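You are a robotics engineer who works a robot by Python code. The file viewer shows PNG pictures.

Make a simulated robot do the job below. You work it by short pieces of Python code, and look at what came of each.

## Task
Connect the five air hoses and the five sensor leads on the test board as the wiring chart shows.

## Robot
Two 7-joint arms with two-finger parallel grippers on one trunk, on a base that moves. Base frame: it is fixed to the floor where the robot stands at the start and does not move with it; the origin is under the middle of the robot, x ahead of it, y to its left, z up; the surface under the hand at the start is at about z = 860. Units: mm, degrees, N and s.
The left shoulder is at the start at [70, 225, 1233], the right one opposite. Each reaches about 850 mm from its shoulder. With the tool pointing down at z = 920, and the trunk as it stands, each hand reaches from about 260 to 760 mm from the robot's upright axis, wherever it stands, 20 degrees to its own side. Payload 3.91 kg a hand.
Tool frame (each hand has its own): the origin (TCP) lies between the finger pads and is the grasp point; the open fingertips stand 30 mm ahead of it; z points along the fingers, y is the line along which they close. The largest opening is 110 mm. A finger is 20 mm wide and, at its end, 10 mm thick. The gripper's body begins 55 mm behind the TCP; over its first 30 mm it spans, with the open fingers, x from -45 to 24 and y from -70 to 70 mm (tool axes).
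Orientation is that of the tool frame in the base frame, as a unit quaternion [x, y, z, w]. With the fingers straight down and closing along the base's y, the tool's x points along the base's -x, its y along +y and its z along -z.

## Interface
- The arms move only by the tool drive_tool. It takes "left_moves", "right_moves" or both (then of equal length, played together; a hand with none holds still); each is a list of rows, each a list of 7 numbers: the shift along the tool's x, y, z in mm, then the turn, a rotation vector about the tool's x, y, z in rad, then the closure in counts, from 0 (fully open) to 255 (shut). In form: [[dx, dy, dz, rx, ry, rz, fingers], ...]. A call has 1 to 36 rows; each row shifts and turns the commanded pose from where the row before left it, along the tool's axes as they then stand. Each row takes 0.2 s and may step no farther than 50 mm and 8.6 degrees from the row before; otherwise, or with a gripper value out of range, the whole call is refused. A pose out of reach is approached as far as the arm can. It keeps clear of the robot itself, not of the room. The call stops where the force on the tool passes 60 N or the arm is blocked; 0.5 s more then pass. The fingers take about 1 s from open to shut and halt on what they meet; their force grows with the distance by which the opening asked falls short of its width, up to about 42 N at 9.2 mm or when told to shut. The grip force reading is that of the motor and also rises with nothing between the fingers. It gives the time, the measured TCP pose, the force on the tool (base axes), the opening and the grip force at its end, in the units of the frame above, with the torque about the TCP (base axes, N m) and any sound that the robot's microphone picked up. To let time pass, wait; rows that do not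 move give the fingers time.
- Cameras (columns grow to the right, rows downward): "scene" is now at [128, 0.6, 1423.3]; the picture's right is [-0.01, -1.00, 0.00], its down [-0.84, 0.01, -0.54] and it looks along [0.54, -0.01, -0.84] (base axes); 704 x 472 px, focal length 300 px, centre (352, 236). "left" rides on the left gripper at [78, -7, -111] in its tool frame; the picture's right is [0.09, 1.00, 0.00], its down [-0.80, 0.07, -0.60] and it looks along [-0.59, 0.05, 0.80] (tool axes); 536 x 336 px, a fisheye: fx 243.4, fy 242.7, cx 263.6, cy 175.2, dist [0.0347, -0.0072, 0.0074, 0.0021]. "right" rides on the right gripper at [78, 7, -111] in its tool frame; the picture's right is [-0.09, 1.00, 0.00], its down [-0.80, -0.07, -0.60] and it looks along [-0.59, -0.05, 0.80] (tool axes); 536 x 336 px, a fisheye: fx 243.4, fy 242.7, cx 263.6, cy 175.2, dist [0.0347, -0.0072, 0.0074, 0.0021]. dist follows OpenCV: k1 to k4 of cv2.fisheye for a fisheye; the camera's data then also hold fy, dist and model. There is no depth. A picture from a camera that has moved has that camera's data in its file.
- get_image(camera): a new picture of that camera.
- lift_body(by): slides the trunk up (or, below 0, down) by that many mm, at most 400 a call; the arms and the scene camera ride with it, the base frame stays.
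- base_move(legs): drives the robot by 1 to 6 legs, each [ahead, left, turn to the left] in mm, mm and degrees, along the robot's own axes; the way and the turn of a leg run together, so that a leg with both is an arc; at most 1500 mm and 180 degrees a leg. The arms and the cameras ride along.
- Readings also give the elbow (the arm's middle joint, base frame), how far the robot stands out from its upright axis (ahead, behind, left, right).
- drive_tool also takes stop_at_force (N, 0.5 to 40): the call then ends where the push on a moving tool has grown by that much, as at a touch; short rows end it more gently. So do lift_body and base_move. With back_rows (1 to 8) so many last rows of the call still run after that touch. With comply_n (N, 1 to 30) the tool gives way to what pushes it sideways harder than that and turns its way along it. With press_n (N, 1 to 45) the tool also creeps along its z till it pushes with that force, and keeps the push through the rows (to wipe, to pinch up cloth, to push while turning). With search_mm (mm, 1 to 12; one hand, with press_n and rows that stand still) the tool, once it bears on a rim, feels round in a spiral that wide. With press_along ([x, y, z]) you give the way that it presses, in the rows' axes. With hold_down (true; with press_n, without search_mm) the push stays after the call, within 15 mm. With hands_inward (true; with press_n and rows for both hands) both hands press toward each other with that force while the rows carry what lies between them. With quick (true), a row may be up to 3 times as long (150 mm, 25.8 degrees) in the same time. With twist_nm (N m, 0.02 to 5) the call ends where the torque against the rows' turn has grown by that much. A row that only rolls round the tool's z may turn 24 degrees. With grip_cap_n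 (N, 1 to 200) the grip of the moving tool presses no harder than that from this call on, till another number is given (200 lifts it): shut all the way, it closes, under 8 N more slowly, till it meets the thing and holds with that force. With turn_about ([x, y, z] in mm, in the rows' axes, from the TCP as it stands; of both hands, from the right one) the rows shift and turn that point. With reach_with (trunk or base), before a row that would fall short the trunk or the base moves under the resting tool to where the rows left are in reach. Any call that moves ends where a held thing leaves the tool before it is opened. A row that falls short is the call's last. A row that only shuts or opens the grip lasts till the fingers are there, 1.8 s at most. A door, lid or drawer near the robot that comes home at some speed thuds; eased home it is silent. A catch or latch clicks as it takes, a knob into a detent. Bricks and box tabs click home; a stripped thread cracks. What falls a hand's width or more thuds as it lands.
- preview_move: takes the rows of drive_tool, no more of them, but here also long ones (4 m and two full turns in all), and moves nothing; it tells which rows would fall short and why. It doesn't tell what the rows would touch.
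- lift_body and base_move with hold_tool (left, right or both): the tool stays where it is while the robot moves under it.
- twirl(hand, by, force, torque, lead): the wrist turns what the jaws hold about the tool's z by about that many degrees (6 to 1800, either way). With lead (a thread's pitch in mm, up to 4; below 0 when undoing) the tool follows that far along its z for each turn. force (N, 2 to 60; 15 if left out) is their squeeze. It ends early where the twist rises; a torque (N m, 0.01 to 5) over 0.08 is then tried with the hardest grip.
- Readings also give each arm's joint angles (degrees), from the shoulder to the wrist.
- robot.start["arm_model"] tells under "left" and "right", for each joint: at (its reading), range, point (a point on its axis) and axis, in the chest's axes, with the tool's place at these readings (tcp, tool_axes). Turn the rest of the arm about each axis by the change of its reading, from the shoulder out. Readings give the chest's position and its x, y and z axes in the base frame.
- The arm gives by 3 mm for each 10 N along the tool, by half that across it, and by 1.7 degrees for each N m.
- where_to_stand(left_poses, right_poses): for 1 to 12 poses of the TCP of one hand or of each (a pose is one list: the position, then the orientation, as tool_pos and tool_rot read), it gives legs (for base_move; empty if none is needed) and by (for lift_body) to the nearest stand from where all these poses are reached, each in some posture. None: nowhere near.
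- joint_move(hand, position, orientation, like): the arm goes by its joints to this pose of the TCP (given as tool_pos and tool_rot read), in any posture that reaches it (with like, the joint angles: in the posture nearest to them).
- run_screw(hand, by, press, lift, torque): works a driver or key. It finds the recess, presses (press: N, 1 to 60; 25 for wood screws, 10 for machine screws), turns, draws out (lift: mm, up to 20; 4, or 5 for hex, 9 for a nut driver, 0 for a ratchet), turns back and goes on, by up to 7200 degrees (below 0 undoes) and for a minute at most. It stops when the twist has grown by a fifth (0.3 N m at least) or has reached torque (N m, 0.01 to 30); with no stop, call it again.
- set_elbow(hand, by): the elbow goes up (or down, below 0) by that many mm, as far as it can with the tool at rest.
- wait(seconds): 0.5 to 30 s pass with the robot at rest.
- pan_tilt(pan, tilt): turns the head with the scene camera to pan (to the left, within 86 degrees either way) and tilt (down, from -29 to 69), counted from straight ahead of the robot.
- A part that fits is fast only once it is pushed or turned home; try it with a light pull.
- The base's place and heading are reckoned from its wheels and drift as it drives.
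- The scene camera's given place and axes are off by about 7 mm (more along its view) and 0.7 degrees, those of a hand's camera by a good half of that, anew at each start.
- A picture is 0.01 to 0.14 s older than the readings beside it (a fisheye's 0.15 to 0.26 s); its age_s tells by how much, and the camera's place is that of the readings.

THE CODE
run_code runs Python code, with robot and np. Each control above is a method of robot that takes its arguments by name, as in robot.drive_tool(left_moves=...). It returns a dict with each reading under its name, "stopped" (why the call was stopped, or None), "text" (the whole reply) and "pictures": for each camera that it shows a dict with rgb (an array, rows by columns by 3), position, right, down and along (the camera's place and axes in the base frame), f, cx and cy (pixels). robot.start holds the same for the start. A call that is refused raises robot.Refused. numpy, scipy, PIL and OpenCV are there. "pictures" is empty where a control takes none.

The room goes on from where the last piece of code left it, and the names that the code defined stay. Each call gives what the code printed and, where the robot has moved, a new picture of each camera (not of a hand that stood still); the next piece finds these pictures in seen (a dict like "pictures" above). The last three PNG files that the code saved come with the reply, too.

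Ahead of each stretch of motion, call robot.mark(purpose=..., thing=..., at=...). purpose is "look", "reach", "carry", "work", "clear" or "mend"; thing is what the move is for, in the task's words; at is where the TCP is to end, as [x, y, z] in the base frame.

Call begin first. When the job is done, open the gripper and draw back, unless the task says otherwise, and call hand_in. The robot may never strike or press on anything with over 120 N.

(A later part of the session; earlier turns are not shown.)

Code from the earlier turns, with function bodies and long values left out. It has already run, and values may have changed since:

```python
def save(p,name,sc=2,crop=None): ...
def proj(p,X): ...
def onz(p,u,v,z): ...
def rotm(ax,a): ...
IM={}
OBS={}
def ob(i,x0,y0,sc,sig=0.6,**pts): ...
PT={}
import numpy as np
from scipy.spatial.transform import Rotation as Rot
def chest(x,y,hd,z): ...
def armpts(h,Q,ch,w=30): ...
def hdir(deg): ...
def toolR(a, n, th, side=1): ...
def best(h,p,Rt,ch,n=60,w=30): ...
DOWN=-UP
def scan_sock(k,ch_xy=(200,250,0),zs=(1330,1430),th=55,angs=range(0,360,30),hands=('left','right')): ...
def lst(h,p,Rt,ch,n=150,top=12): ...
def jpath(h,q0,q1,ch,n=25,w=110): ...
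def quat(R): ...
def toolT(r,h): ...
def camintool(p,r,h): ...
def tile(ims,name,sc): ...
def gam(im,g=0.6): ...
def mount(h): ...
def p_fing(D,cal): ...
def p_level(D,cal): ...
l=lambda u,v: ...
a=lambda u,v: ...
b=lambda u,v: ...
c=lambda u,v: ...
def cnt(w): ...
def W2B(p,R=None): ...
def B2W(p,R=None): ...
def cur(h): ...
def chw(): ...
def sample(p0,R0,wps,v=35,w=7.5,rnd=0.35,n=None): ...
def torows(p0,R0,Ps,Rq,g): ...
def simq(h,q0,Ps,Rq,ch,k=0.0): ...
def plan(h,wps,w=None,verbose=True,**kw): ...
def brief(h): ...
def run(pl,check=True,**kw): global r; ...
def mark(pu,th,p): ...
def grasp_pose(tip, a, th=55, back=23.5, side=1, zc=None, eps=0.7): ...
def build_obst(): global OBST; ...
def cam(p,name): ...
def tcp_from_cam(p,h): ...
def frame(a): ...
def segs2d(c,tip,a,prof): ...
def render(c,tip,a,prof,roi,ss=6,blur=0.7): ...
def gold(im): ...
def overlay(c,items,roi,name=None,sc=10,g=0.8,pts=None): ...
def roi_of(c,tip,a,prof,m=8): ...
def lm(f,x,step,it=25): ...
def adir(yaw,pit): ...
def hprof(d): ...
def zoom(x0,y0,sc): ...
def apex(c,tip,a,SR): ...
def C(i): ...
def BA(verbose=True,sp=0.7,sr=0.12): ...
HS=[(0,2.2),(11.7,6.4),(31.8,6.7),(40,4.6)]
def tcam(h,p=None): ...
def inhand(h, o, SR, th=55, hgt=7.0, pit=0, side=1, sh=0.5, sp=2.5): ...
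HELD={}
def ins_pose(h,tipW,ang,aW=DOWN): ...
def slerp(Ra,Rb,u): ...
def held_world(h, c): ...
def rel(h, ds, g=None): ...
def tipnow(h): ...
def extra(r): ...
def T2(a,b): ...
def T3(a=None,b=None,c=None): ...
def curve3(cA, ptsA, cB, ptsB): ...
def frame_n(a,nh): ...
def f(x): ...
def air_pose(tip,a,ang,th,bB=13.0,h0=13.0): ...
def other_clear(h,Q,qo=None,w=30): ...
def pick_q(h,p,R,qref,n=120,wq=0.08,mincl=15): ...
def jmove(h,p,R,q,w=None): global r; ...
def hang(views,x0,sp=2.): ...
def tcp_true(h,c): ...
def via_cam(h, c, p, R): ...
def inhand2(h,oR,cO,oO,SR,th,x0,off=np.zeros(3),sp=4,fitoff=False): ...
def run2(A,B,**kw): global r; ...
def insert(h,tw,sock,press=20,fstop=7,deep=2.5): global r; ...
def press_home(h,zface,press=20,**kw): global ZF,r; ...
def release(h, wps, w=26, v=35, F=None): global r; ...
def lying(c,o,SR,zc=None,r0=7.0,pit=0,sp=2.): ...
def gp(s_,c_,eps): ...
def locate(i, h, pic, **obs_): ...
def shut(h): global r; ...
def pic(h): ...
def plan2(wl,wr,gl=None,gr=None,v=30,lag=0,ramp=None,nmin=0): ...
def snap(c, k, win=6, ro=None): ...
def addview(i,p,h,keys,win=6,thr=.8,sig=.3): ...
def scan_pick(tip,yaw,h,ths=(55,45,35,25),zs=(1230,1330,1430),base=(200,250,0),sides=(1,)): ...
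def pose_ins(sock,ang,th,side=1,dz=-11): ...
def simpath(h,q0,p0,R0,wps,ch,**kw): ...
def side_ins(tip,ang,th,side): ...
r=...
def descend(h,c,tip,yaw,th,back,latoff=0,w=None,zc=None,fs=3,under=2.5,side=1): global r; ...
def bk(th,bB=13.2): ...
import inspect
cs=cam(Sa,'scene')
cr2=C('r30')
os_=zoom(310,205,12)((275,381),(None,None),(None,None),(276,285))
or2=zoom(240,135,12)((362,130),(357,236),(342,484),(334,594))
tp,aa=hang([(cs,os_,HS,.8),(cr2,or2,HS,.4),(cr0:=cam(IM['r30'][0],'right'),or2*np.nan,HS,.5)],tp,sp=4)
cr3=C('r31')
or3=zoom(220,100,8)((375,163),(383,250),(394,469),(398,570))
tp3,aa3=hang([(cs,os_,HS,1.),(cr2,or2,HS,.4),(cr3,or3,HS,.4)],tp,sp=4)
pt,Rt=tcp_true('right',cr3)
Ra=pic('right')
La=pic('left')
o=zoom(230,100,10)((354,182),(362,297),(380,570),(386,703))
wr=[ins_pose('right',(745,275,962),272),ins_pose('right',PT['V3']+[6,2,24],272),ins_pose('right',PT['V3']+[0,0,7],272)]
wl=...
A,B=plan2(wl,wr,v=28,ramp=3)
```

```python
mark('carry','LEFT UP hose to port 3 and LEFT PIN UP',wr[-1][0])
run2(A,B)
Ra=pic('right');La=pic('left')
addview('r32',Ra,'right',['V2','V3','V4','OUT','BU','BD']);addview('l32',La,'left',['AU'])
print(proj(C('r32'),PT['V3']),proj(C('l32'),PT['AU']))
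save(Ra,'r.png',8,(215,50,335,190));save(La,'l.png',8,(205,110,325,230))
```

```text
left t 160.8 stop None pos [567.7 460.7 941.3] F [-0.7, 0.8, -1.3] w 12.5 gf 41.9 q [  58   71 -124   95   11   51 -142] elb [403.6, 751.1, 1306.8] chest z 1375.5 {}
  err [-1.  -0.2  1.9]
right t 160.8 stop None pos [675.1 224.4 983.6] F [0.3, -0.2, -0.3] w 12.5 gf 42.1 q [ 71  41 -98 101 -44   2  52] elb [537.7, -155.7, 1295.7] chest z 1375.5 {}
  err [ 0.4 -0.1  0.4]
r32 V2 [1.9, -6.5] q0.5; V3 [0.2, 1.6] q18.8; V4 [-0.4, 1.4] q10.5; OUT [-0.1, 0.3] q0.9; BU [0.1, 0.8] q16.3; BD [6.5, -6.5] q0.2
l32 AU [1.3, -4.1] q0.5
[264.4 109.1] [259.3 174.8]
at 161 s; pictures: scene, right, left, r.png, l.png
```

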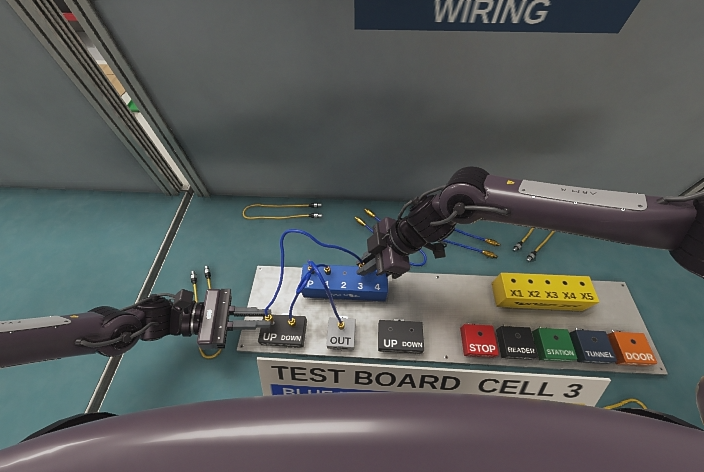

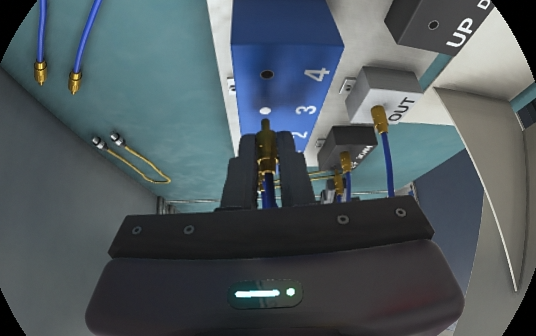

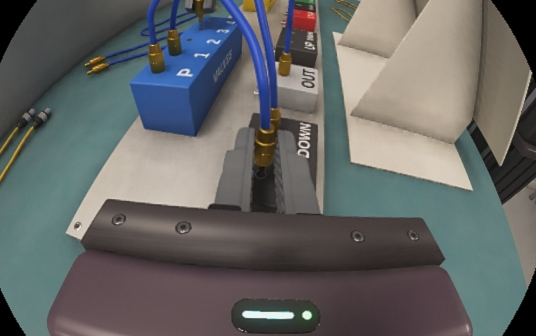

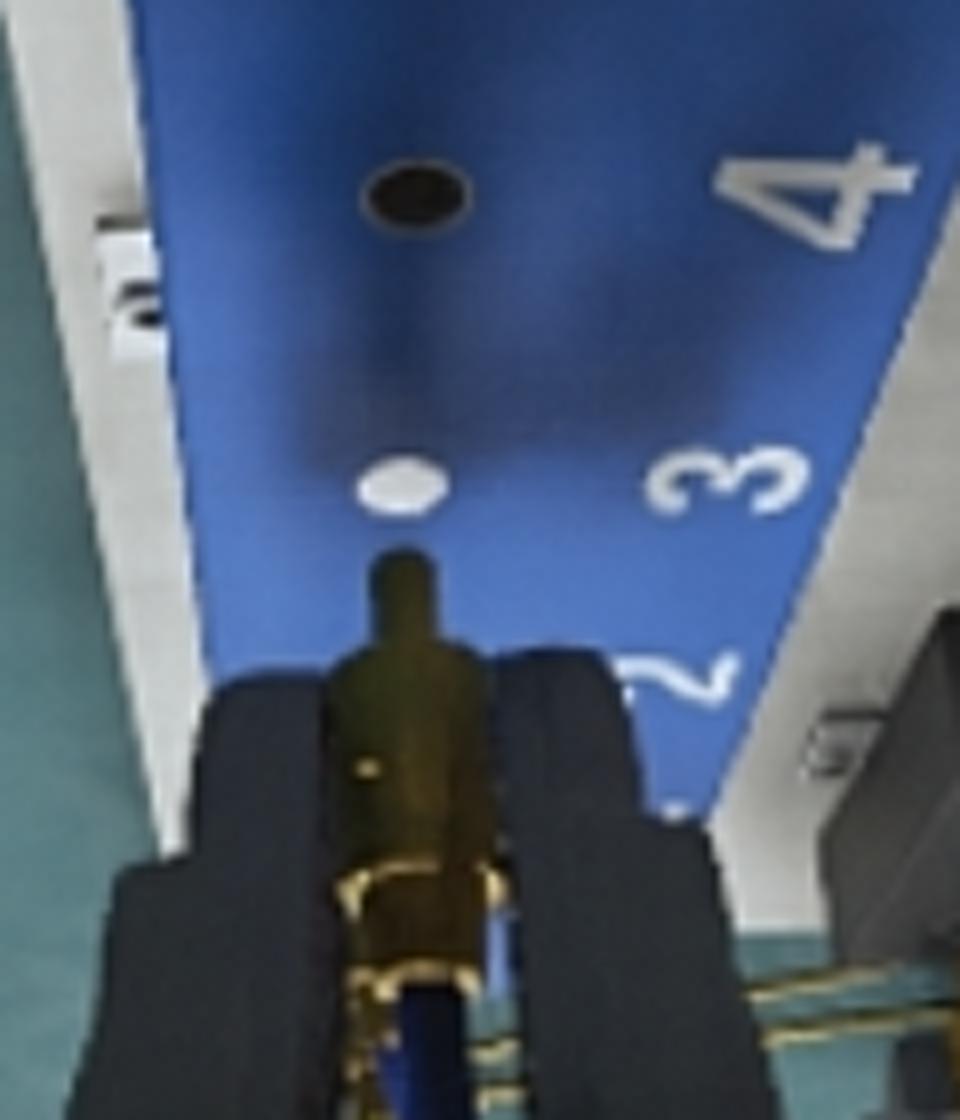

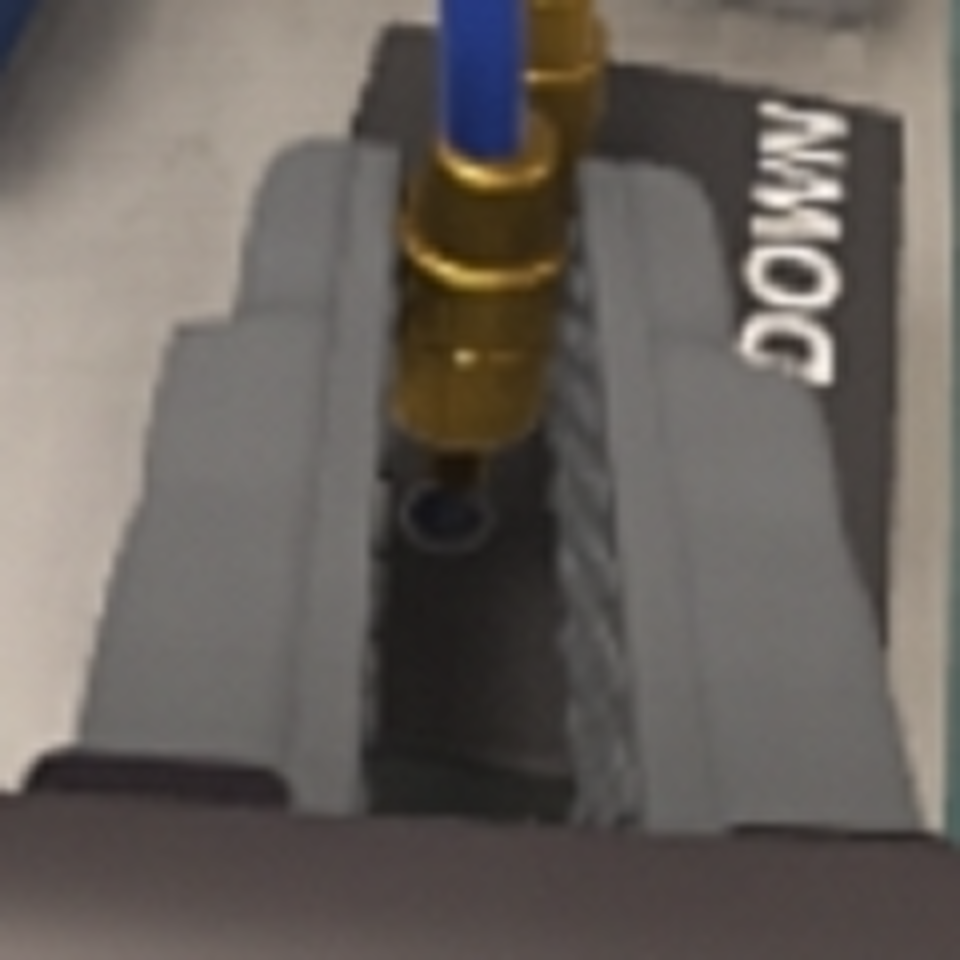

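```python
OBS.pop(('r32','OUT'),None)
ob('l32',205,110,8,sig=.3,AU=(447,514))
BA(False,sp=1.2,sr=.2)
for h,i,k in(('right','r32','V3'),('left','l32','AU')):
    tw,aw=held_world(h,C(i));print(h,tw,aw,PT[k]-tw, 'reading',tipnow(h))
o=zoom(215,50,8)((404,544),(410,636),(422,862),(424,964));print(o-apex(tcam('right'),*HELD['right'],HS))
o=zoom(205,110,8)((None,None),(466,452),(482,280),(494,183));print(o-apex(tcam('left'),*HELD['left'],HS))
```

```text
right [674.1 239.7 939.8] [-0.  0. -1.] [-0.  -0.1 -7.6] reading [674.  238.9 939.4]
left [570.2 436.7 909.2] [-0.  0. -1.] [ 0.4 -0.5 -7.1] reading [569.6 435.8 910.7]
[[ 0.1 -0.3]
 [ 0.1 -0.1]
 [-0.1  0.8]
 [-0.7  0.1]]
[[ nan  nan]
 [ 0.6  1.3]
 [-0.1  1.3]
 [-0.2  1.9]]
at 161 s; pictures: none, as the robot has not moved
```

```python
twr=held_world('right',C('r32'))[0];twl=held_world('left',C('l32'))[0]
mark('work','push the hose plug into port 3',cur('right')[0]+[0,0,-19])
ok=insert('right',twr,PT['V3'])
if ok:
    Fr=r['right_ft_force']
    mark('work','push the hose plug into LEFT PIN UP',cur('left')[0]+[0,0,-19])
    ok=insert('left',twl,PT['AU'])
print(r['left_ft_force'],r['right_ft_force'],r['left_wrist_torque'])
Ra=pic('right');La=pic('left')
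save(Ra,'r.png',8,(215,50,335,190));save(La,'l.png',8,(205,110,325,230))
```

```text
depth 3.8 [-0.4, 3.6, -0.3] None stopped in row 10 (r
pressed depth 12.9 [-1.7, 1.5, 12.6] HEARD snap None
depth 6.6 [-1.9, -0.4, -0.7] None stopped in row 11 (l
pressed depth 11.2 [-4.6, 4.2, 19.4] HEARD snap None
[-4.6, 4.2, 19.4] [-1.8, 1.4, 0.6] [-0.37, 0.1, -0.07]
at 169 s; pictures: scene, right, left, r.png, l.png
```

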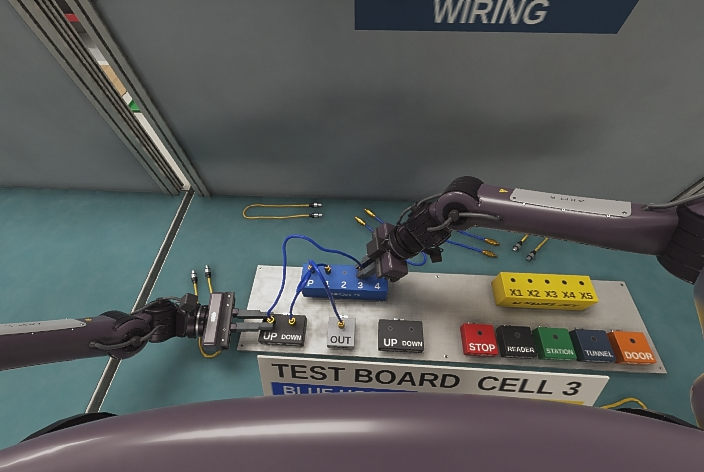

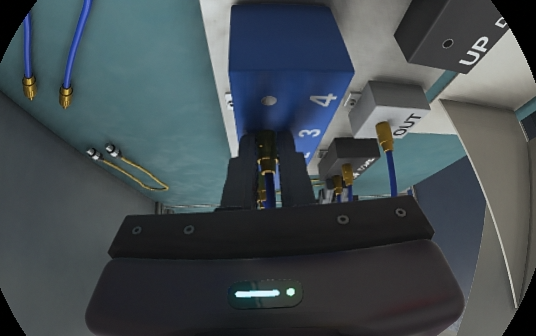

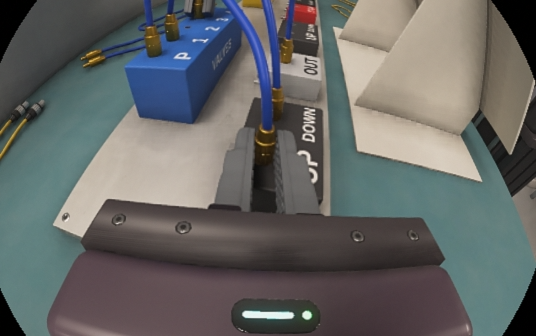

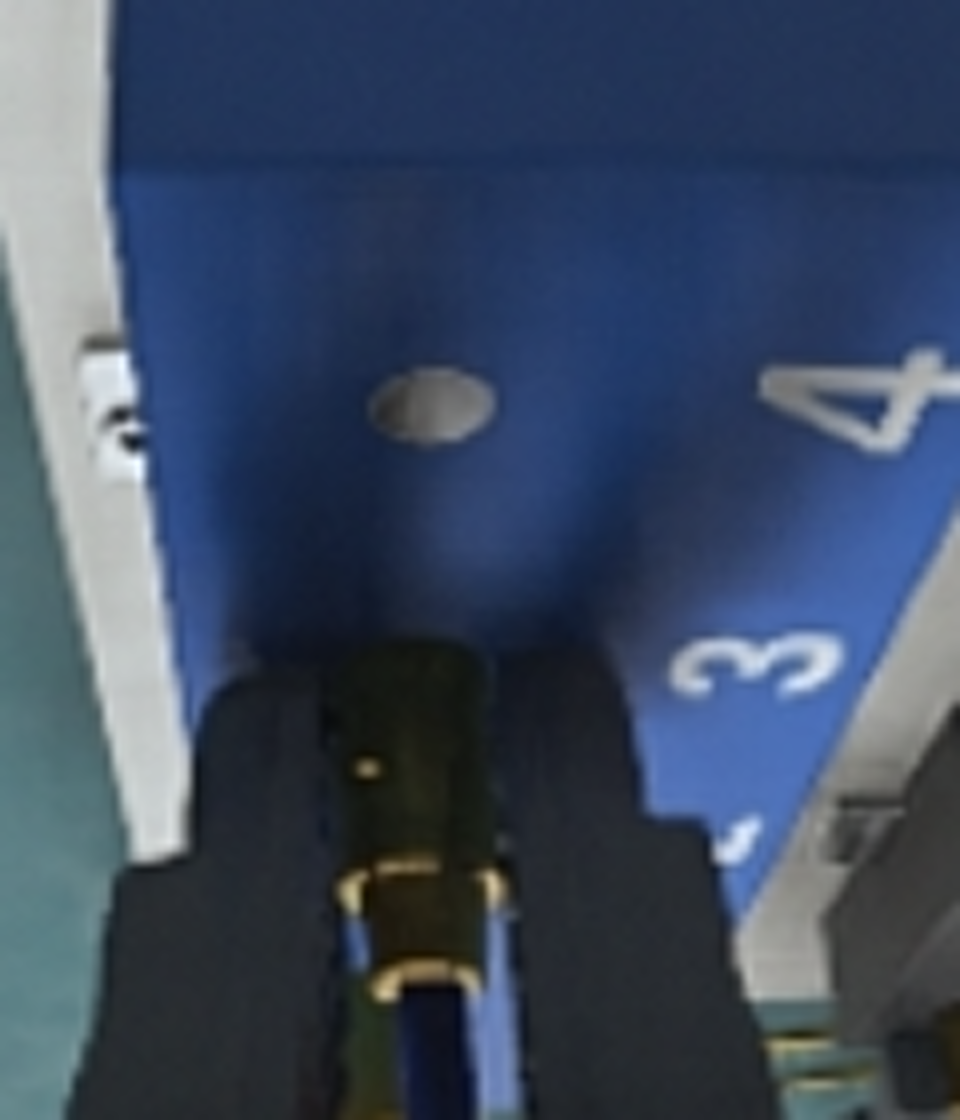

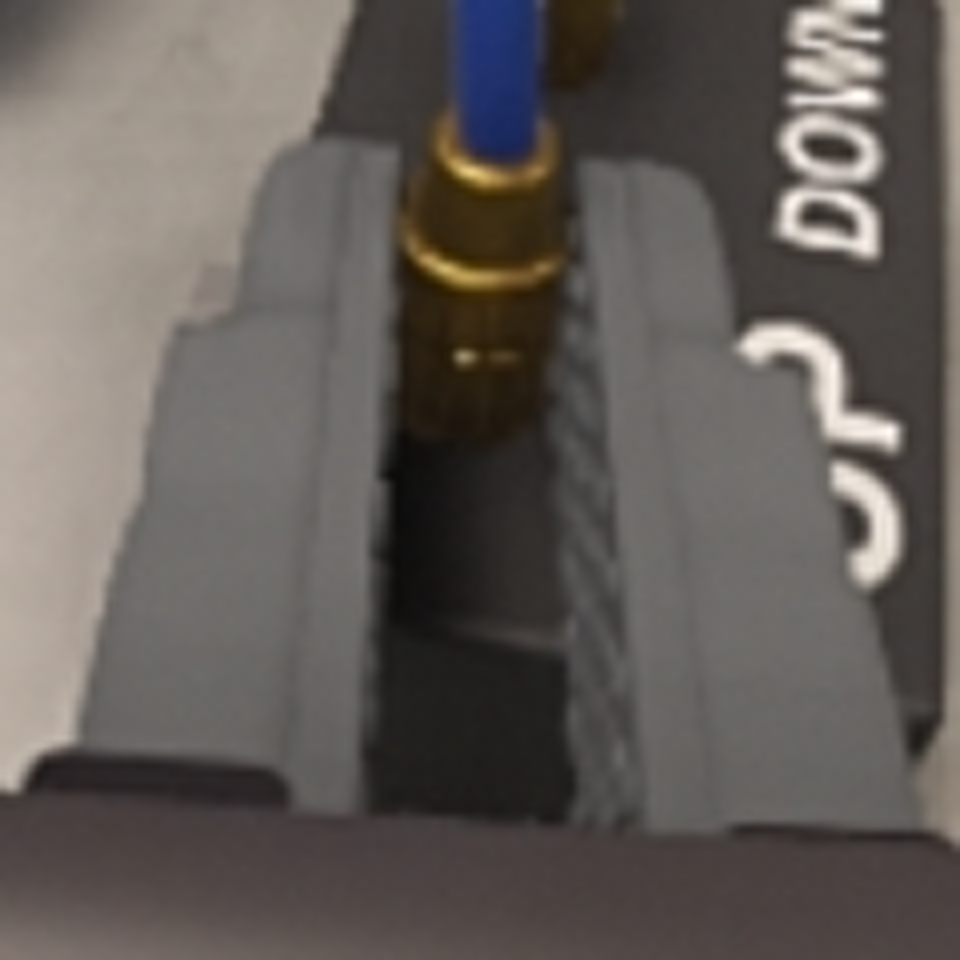

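```python
def scan2(k,h,th,side,angs,base=(243.5,255.4,0),zs=(1374,)):
    out=[]
    for a_ in angs:
        p,R=pose_ins(PT[k],a_,th,side);s=''
        for z in zs:
            b_=best(h,p,R,chest(*base,z),40)
            if b_: s+=' [%d%s/%d %s]'%(b_[1],b_[2],b_[3],np.round(b_[0]).astype(int).tolist())
        if s: print(k,h,'th',th,'side',side,'h',a_,s)
import time;t0=time.time()
scan2('V2','right',55,1,(200,220,300,320,335,350))
scan2('V2','right',68,-1,(200,220,300,320,335,350))
scan2('BD','left',68,-1,(60,90,120,150))
scan2('BU','left',68,-1,(60,90,120,150,180))
scan2('BD','left',55,-1,(60,90,120,150))
scan2('V2','left',68,-1,(0,30,150,180,210))
scan2('V4','left',68,-1,(0,30,150,180,210,240))
print(time.time()-t0)
```

```text
V2 right th 55 side 1 h 200  [62chart/34 [61, 27, -99, 110, -45, -59, 127]]
V2 right th 55 side 1 h 220  [66man/32 [66, 35, -104, 112, -30, -43, 100]]
V2 right th 55 side 1 h 300  [66man/31 [76, 24, -105, 80, -52, 23, 28]]
V2 right th 55 side 1 h 320  [66man/18 [78, 11, -107, 63, -65, 33, 4]]
V2 right th 55 side 1 h 335  [69man/12 [80, -1, -117, 49, -72, 44, -14]]
V2 right th 55 side 1 h 350  [56self/7 [82, -15, -136, 36, -73, 61, -29]]
V2 right th 68 side -1 h 200  [69man/18 [96, 6, -128, 105, -46, -25, -16]]
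V2 right th 68 side -1 h 220  [69man/29 [72, 25, -102, 104, -54, -33, -61]]
V2 right th 68 side -1 h 300  [69man/22 [91, 15, -124, 87, -41, 19, -135]]
V2 right th 68 side -1 h 320  [69man/17 [92, 8, -126, 78, -46, 29, -155]]
V2 right th 68 side -1 h 335  [73man/2 [72, 7, -92, 61, -82, 8, 168]]
V2 right th 68 side -1 h 350  [80man/6 [80, -1, -109, 56, -77, 22, 158]]
BD left th 68 side -1 h 60  [41man/17 [91, -3, -130, 94, -30, 7, -113]]
BD left th 68 side -1 h 90  [42man/31 [74, 9, -113, 101, -44, -19, -97]]
BD left th 68 side -1 h 120  [39chart/30 [67, 8, -108, 103, -52, -38, -67]]
BD left th 68 side -1 h 150  [14chart/13 [57, 1, -101, 98, -70, -54, -31]]
BU left th 68 side -1 h 60  [39man/14 [93, 4, -133, 101, -28, 5, -116]]
BU left th 68 side -1 h 90  [41man/34 [73, 18, -113, 107, -44, -20, -102]]
BU left th 68 side -1 h 120  [38chart/32 [72, 15, -115, 110, -45, -36, -67]]
BU left th 68 side -1 h 150  [10chart/19 [26, 16, -72, 107, -65, -74, -69]]
BU left th 68 side -1 h 180  [-18chart/22 [16, 11, -71, 104, -37, -93, -72]]
BD left th 55 side -1 h 60  [24man/35 [71, 14, -110, 92, -41, 6, -136]]
BD left th 55 side -1 h 90  [28man/31 [30, 23, -71, 102, -52, -33, -138]]
BD left th 55 side -1 h 120  [27chart/33 [57, 21, -109, 110, -24, -47, -95]]
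BD left th 55 side -1 h 150  [-7chart/25 [61, 3, -113, 105, -50, -66, -37]]
V2 left th 68 side -1 h 0  [82man/11 [86, 1, -118, 63, -73, 28, 151]]
V2 left th 68 side -1 h 30  [70man/2 [91, 11, -125, 78, -52, 30, -170]]
V2 left th 68 side -1 h 150  [26chart/28 [-1, 6, -22, 109, -50, -81, -135]]
V2 left th 68 side -1 h 180  [34chart/26 [9, 11, -37, 106, -55, -88, -86]]
V2 left th 68 side -1 h 210  [21chart/15 [14, 11, -50, 102, -19, -100, -82]]
V4 left th 68 side -1 h 0  [59self/6 [81, -13, -116, 46, -78, 29, 149]]
V4 left th 68 side -1 h 30  [70man/9 [91, -1, -127, 71, -48, 34, -162]]
V4 left th 68 side -1 h 150  [69man/25 [90, 7, -122, 102, -48, -25, -30]]
V4 left th 68 side -1 h 180  [73self/15 [93, -7, -125, 95, -59, -21, 12]]
V4 left th 68 side -1 h 210  [62self/4 [83, -11, -114, 81, -79, -22, 36]]
V4 left th 68 side -1 h 240  [47self/2 [84, -21, -119, 66, -82, -5, 59]]
1.122499942779541
at 169 s; pictures: none, as the robot has not moved
```

```python
scan2('BD','left',55,1,(90,100,110,120))
scan2('BU','left',55,1,(90,100,110,120))
scan2('V2','right',55,1,(180,190,200))
scan2('V4','right',30,1,(270,290,310))
scan2('V4','right',30,-1,(270,290,310))
scan_pick((881,250),47,'right',ths=(55,),zs=(1374,),base=(243.5,255.4,0))
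scan_pick((911,222),46,'right',ths=(55,),zs=(1374,),base=(243.5,255.4,0))
X,rad=armpts('left',np.array([r['left_joint angles']]),chw(),26)
p,R=cur('left');print(np.c_[((X[0]-p)@R).round(),rad])
Sa=pic('scene');save(Sa,'s.png',5,(240,190,440,360));save(La,'l.png',2);save(Ra,'r.png',2)
```

```text
BD left th 55 side 1 h 90  [38man/30 [27, 22, -67, 102, -54, -35, 39]]
BD left th 55 side 1 h 100  [38chart/38 [27, 24, -71, 106, -45, -40, 46]]
BD left th 55 side 1 h 110  [29chart/35 [34, 26, -83, 109, -33, -44, 56]]
BD left th 55 side 1 h 120  [27chart/33 [57, 21, -108, 110, -24, -47, 84]]
BU left th 55 side 1 h 90  [38man/27 [22, 29, -60, 106, -57, -33, 36]]
BU left th 55 side 1 h 100  [44man/33 [21, 31, -64, 110, -47, -38, 41]]
BU left th 55 side 1 h 110  [32chart/30 [27, 34, -75, 114, -35, -42, 50]]
BU left th 55 side 1 h 120  [24chart/28 [63, 28, -116, 116, -18, -44, 83]]
V2 right th 55 side 1 h 180  [58chart/6 [85, 0, -122, 102, -68, -45, -166]]
V2 right th 55 side 1 h 190  [39chart/25 [54, 22, -91, 106, -58, -67, 141]]
V2 right th 55 side 1 h 200  [62chart/34 [61, 27, -99, 110, -45, -59, 127]]
V4 right th 30 side 1 h 270  [46board/45 [40, 52, -72, 92, -38, 25, 28]]
V4 right th 30 side 1 h 290  [50board/33 [72, 40, -114, 79, -27, 49, 30]]
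V4 right th 30 side 1 h 310  [56table/25 [77, 22, -122, 59, -45, 67, 7]]
V4 right th 30 side -1 h 270  [60B/29 [56, 53, -96, 93, -23, 29, -143]]
V4 right th 30 side -1 h 290  [63man/8 [84, 34, -138, 81, 4, 51, -129]]
V4 right th 30 side -1 h 310  [61man/9 [82, 22, -137, 65, -11, 69, -146]]
right (881, 250) 47 side 1 th 55 1374: 23table/20 [67, 23, -126, 64, 14, -2, -91]
right (911, 222) 46 side 1 th 55 1374: 23table/43 [57, 27, -103, 58, 2, 6, -107]
[[  -6.  -18.   27.    3.]
 [   8.  -18.   27.    3.]
 [  -6.  -18.   10.    3.]
 [   8.  -18.   10.    3.]
 [  -6.  -18.  -10.    3.]
 [   8.  -18.  -10.    3.]
 [  -6.  -28.  -30.    3.]
 [   8.  -28.  -30.    3.]
 [  -6.  -28.  -50.    3.]
 [   8.  -28.  -50.    3.]
 [  -6.   22.   27.    3.]
 [   8.   22.   27.    3.]
 [  -6.   22.   10.    3.]
 [   8.   22.   10.    3.]
 [  -6.   22.  -10.    3.]
 [   8.   22.  -10.    3.]
 [  -6.   32.  -30.    3.]
 [   8.   32.  -30.    3.]
 [  -6.   32.  -50.    3.]
 [   8.   32.  -50.    3.]
 [ -34.  -58.  -65.   11.]
 [ -33.  -58.  -85.   11.]
 [ -33.  -58. -100.   11.]
 [ -34.  -28.  -65.   11.]
 [ -34.  -28.  -85.   11.]
 [ -34.  -28. -100.   11.]
 [ -34.    2.  -65.   11.]
 [ -34.    2.  -85.   11.]
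 [ -34.    2. -100.   11.]
 [ -34.   32.  -65.   11.]
 [ -34.   32.  -85.   11.]
 [ -34.   32. -100.   11.]
 [ -34.   62.  -65.   11.]
 [ -34.   62.  -85.   11.]
 [ -34.   62. -100.   11.]
 [  -9.  -58.  -65.   11.]
 [  -8.  -58.  -85.   11.]
 [  -8.  -58. -100.   11.]
 [  -9.  -28.  -65.   11.]
 [  -9.  -28.  -85.   11.]
 [  -9.  -28. -100.   11.]
 [  -9.    2.  -65.   11.]
 [  -9.    2.  -85.   11.]
 [  -9.    2. -100.   11.]
 [  -9.   32.  -65.   11.]
 [  -9.   32.  -85.   11.]
 [  -9.   32. -100.   11.]
 [  -9.   62.  -65.   11.]
 [  -9.   62.  -85.   11.]
 [  -9.   62. -100.   11.]
 [  15.  -58.  -65.   11.]
 [  16.  -58.  -85.   11.]
 [  16.  -58. -100.   11.]
 [  15.  -28.  -65.   11.]
 [  15.  -28.  -85.   11.]
 [  15.  -28. -100.   11.]
 [  15.    2.  -65.   11.]
 [  15.    2.  -85.   11.]
 [  15.    2. -100.   11.]
 [  15.   32.  -65.   11.]
 [  15.   32.  -85.   11.]
 [  15.   32. -100.   11.]
 [  15.   62.  -65.   11.]
 [  15.   62.  -85.   11.]
 [  15.   62. -100.   11.]
 [   1.    2. -125.   45.]
 [   1.    2. -155.   45.]
 [  85.    2. -118.   27.]
 [  56.    2. -125.   18.]
 [ 428.  255. -154.   58.]
 [ 398.  231. -199.   58.]
 [ 367.  207. -245.   58.]
 [ 336.  182. -290.   58.]
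 [ 305.  158. -336.   58.]
 [ 274.  133. -381.   58.]
 [ 274.  133. -381.   50.]
 [ 237.  118. -357.   50.]
 [ 199.  102. -332.   50.]
 [ 161.   87. -308.   50.]
 [ 123.   72. -283.   50.]
 [  85.   56. -259.   50.]
 [  48.   41. -234.   50.]
 [  48.   41. -234.   48.]
 [  25.   21. -212.   48.]
 [   1.    2. -190.   48.]]
at 169 s; pictures: s.png, l.png, r.png
```

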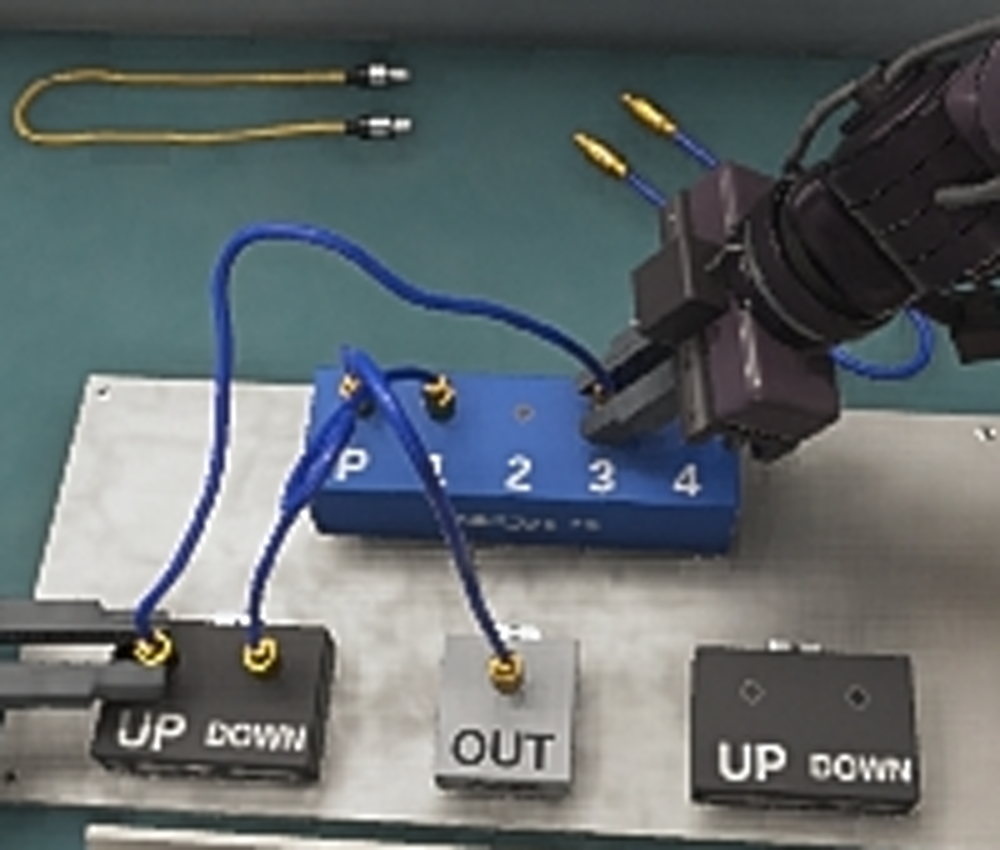

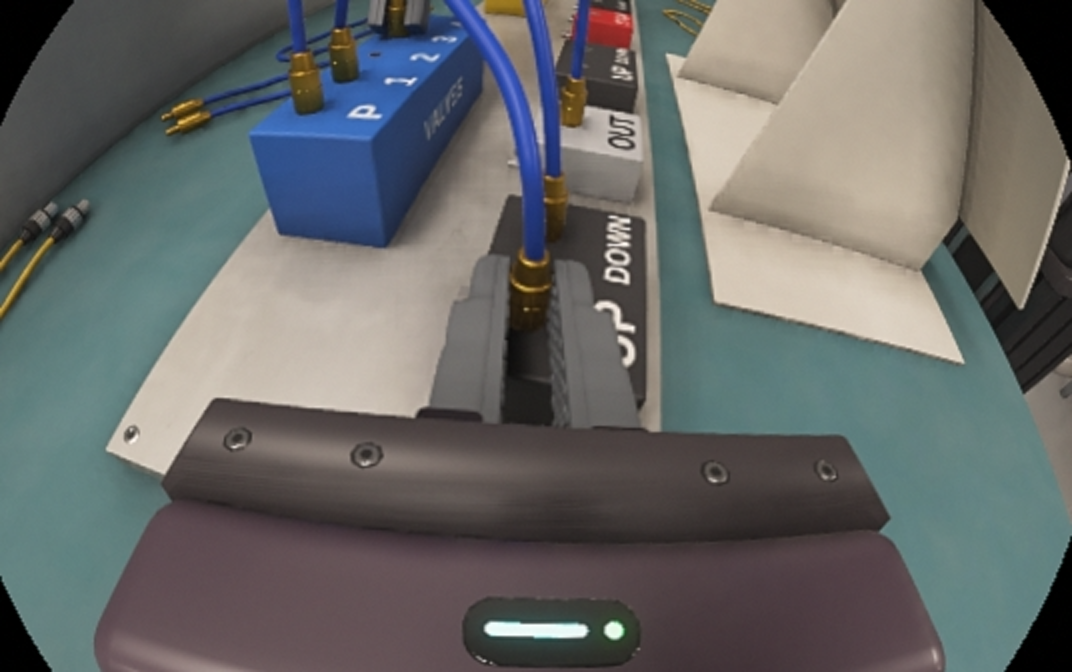

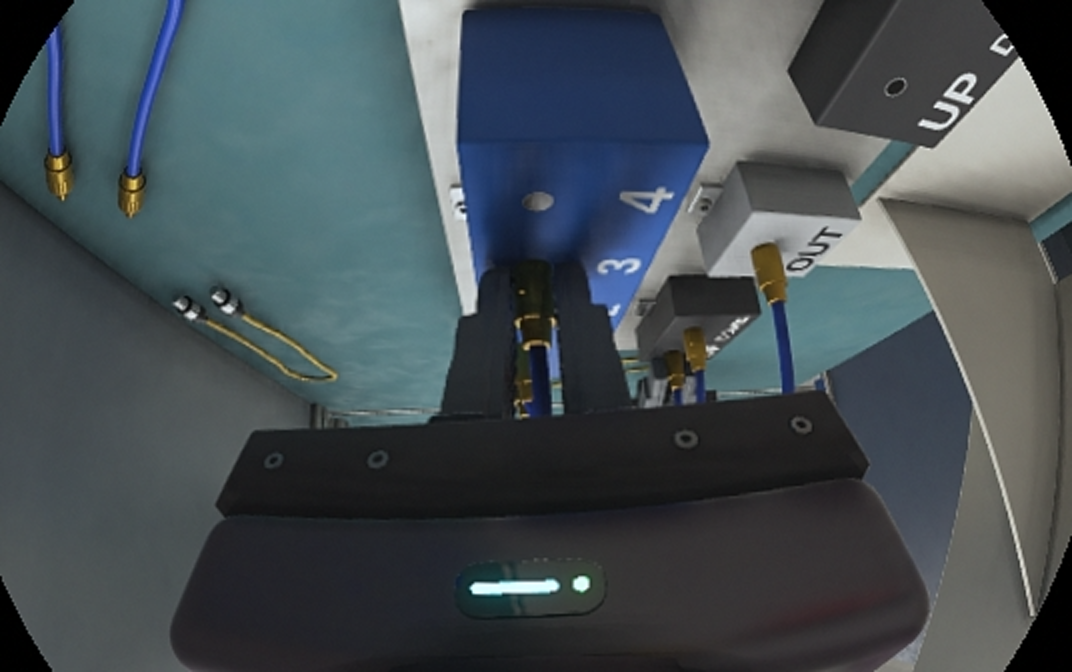

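```python
cr=C('r32');Rr=IM['r32'][0]
cr=cam(Ra,'right')
for u,v in((62,200),(133,217)): print(onz(cr,u/2-.25,v/2-.25,867))
for u,v in((58,152),(131,172)): print(onz(cr,u/2-.25,v/2-.25,867))
tip4=np.array([881,250,867.]);pg,Rg=grasp_pose(tip4,hdir(47),th=55,back=bk(55))
pR,RR=cur('right');pL,RL=cur('left')
wr=[(np.array([690,140,1060.]),slerp(RR,Rg,.25)),(np.array([790,160,1000.]),slerp(RR,Rg,.8)),(pg+[-8,-8,45],Rg),(pg+[0,0,25],Rg)]
wl=[(pL+[0,100,70],RL),(np.array([610,600,1130.]),RL)]
plr=release('right',wr,w=26);pll=release('left',wl,w=26)
print(len(plr['rows']),len(pll['rows']))
print(Rot.from_matrix(RR.T@Rg).as_rotvec(degrees=True))
```

```text
[916.  226.9 867. ]
[884.5 255.4 867. ]
[885.5 197.  867. ]
[857.8 223.8 867. ]
plan 24 rows ok True clear 35 man@22 jm 24 qend [  69   25 -123   69   10   -3  -93]
plan 10 rows ok True clear 37 board@0 jm 10 qend [  91   93 -115   95  -49   72 -162]
27 13
[  25.    42.2 -139.7]
at 169 s; pictures: none, as the robot has not moved
```

```python
def rollw(R0,R1,f,sgn):
    # orientation part way from R0 to R1, rolling about the tool's z in the sense sgn
    z0,z1=R0[:,2],R1[:,2];ax=np.cross(z0,z1);an=np.arctan2(np.linalg.norm(ax),z0@z1);ax=ax/max(np.linalg.norm(ax),1e-9)
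    Rs=rotm(ax,an)@R0;M=Rs.T@R1;ro=np.arctan2(M[1,0],M[0,0])
    if ro*sgn<0: ro+=2*np.pi*sgn
    return rotm(ax,an*f)@R0@rotm([0,0,1],ro*f)
RL1=toolR(DOWN,hdir(90),50,1)
for sgn in(1,-1):
    wl=[(pL+[0,90,70],rollw(RL,RL1,.12,sgn)),(np.array([640,560,1110.]),rollw(RL,RL1,.5,sgn)),(np.array([730,500,1190.]),RL1)]
    pll=release('left',wl,w=36);print(sgn,len(pll['rows']))
```

```text
plan 28 rows ok False clear 38 board@0 jm 0 qend [ 101   38 -146   48   84  100 -172]
1 31
plan 27 rows ok True clear 38 board@0 jm 14 qend [ 99  68 -96  95 -70  38  35]
-1 30
at 169 s; pictures: none, as the robot has not moved
```

```python
def pad2(A,B):
    n=max(len(A['rows']),len(B['rows']))
    for P in(A,B): P['rows']=P['rows']+[[0,0,0,0,0,0,P['rows'][-1][6]]]*(n-len(P['rows']))
    return A,B
q=pll['Q'][-1];ch=chw()
pa,Ra_=air_pose((800,130,945),DOWN,85,55)
q=simpath('left',q,*wl[-1],[(np.array([800,330,1130.]),Ra_),(pa+70*hdir(85),Ra_),(pa,Ra_)],ch)
pb,Rb_=pose_ins(PT['BD'],110,55,1)
q=simpath('left',q,pa,Ra_,[(np.array([740,60,1130.]),Ra_),(np.array([570,60,1120.]),Rb_),(pb+[0,0,50],Rb_),(pb,Rb_)],ch)
pR,RR=cur('right');pL,RL=cur('left')
tip4=np.array([883,253,867.]);pg,Rg=grasp_pose(tip4,hdir(48),th=55,back=bk(55))
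wr=[(np.array([690,140,1060.]),slerp(RR,Rg,.25)),(np.array([790,160,1000.]),slerp(RR,Rg,.8)),(pg+[-8,-8,45],Rg),(pg+[0,0,25],Rg)]
plr=release('right',wr,w=26)
pad2(pll,plr)
mark('clear','let go of the LEFT UP hose and go on to the next hose',wr[-1][0])
run2(pll,plr)
Ra=pic('right');La=pic('left');Sa=pic('scene')
save(Ra,'r.png',8,(200,40,340,170));save(La,'l.png',2)
```

```text
sim 15 ok True clear 73 wall@11 jm 15 [  77    3 -102   51  -46   22   49]
  sim 18 ok True clear 19 chart@14 jm 24 [  64   22 -113  110  -23  -36   81]
plan 24 rows ok True clear 38 man@22 jm 24 qend [  69   25 -122   68   10   -2  -94]
left t 176.0 stop None pos [ 732.4  495.  1190.9] F [0.4, 0.2, -0.3] w 35.4 gf 0.1 q [ 97  68 -93  98 -71  36  37] elb [442.0, 745.6, 1392.6] chest z 1376.1 {}
  err [ 2.4 -5.   0.9]
right t 176.0 stop None pos [855.1 222.2 909.7] F [-0.4, -0.7, -0.4] w 26.5 gf 0.0 q [  68   26 -121   70   10   -2  -95] elb [568.1, -92.9, 1266.2] chest z 1376.1 {}
  err [ 1.2  1.6 -1.4]
at 176 s; pictures: scene, right, left, r.png, l.png
```

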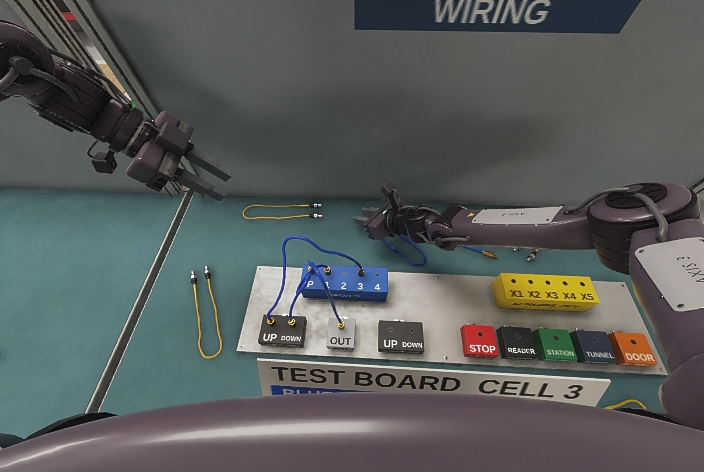

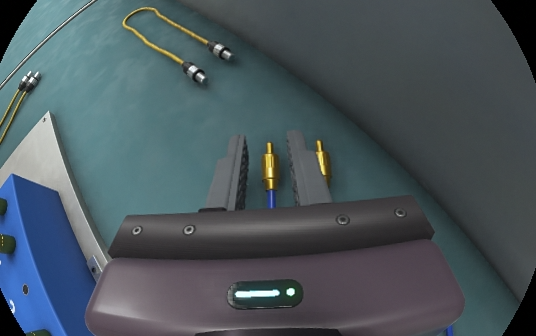

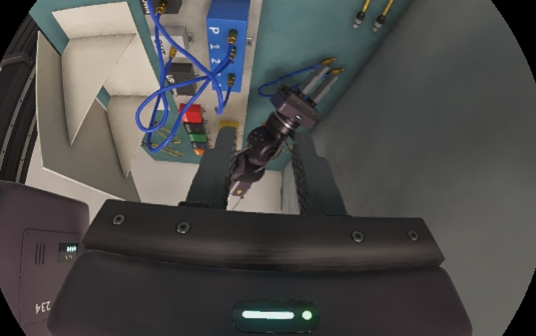

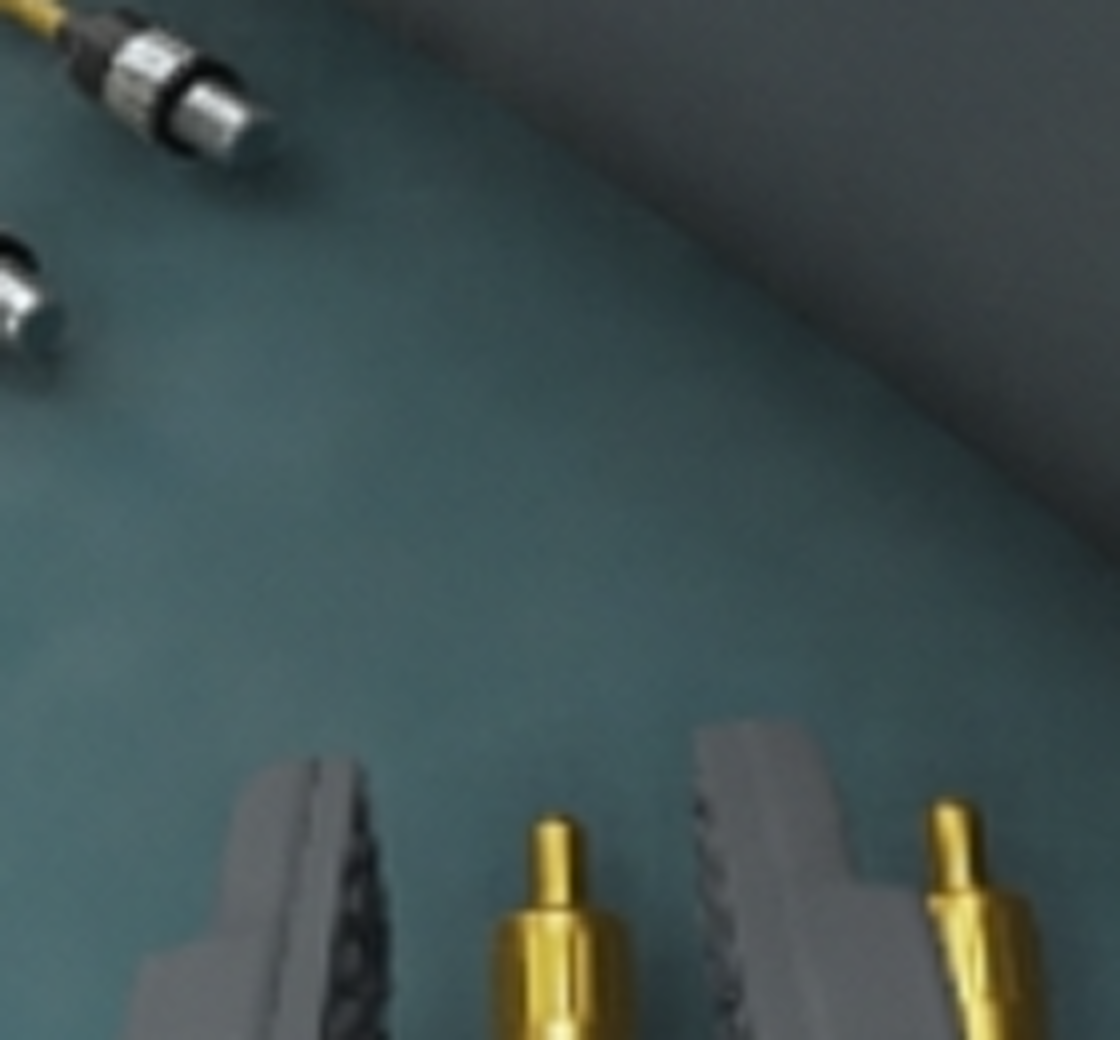

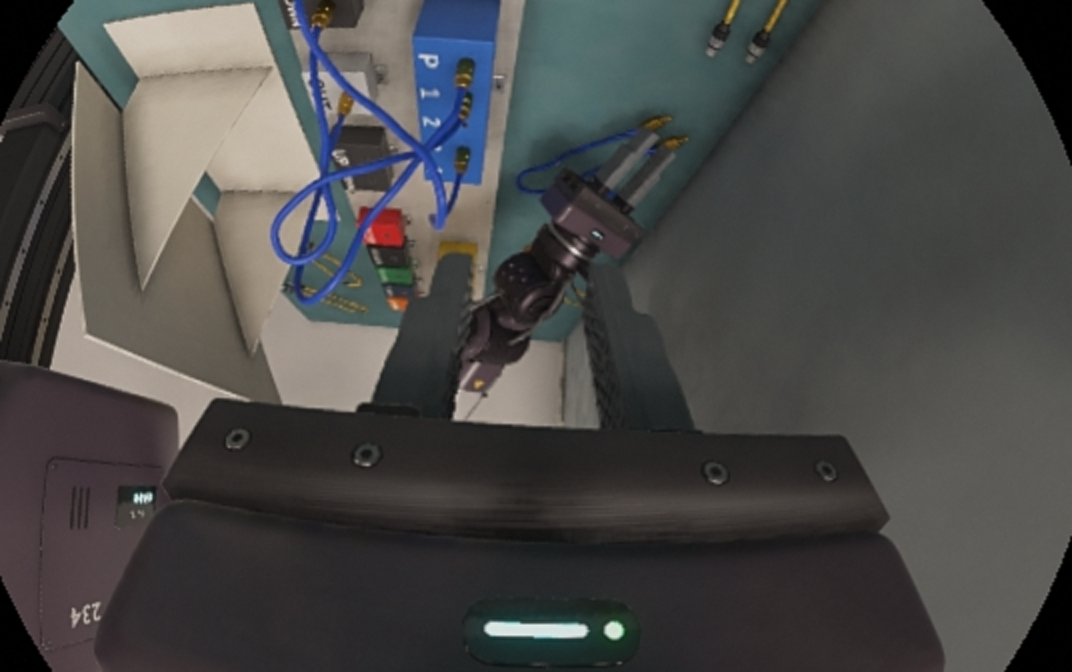

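```python
save(Ra,'r.png',12,(240,130,300,210));save(La,'l.png',6,(120,0,270,165));save(Sa,'s.png',8,(255,225,395,335))
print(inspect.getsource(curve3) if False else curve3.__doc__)
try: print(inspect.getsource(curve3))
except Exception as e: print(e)
```

```text
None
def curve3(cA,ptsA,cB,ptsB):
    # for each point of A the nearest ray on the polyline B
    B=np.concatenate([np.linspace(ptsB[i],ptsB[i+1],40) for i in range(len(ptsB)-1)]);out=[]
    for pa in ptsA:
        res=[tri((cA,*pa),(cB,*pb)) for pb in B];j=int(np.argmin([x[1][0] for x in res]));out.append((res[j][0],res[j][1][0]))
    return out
at 176 s; pictures: r.png, l.png, s.png
```

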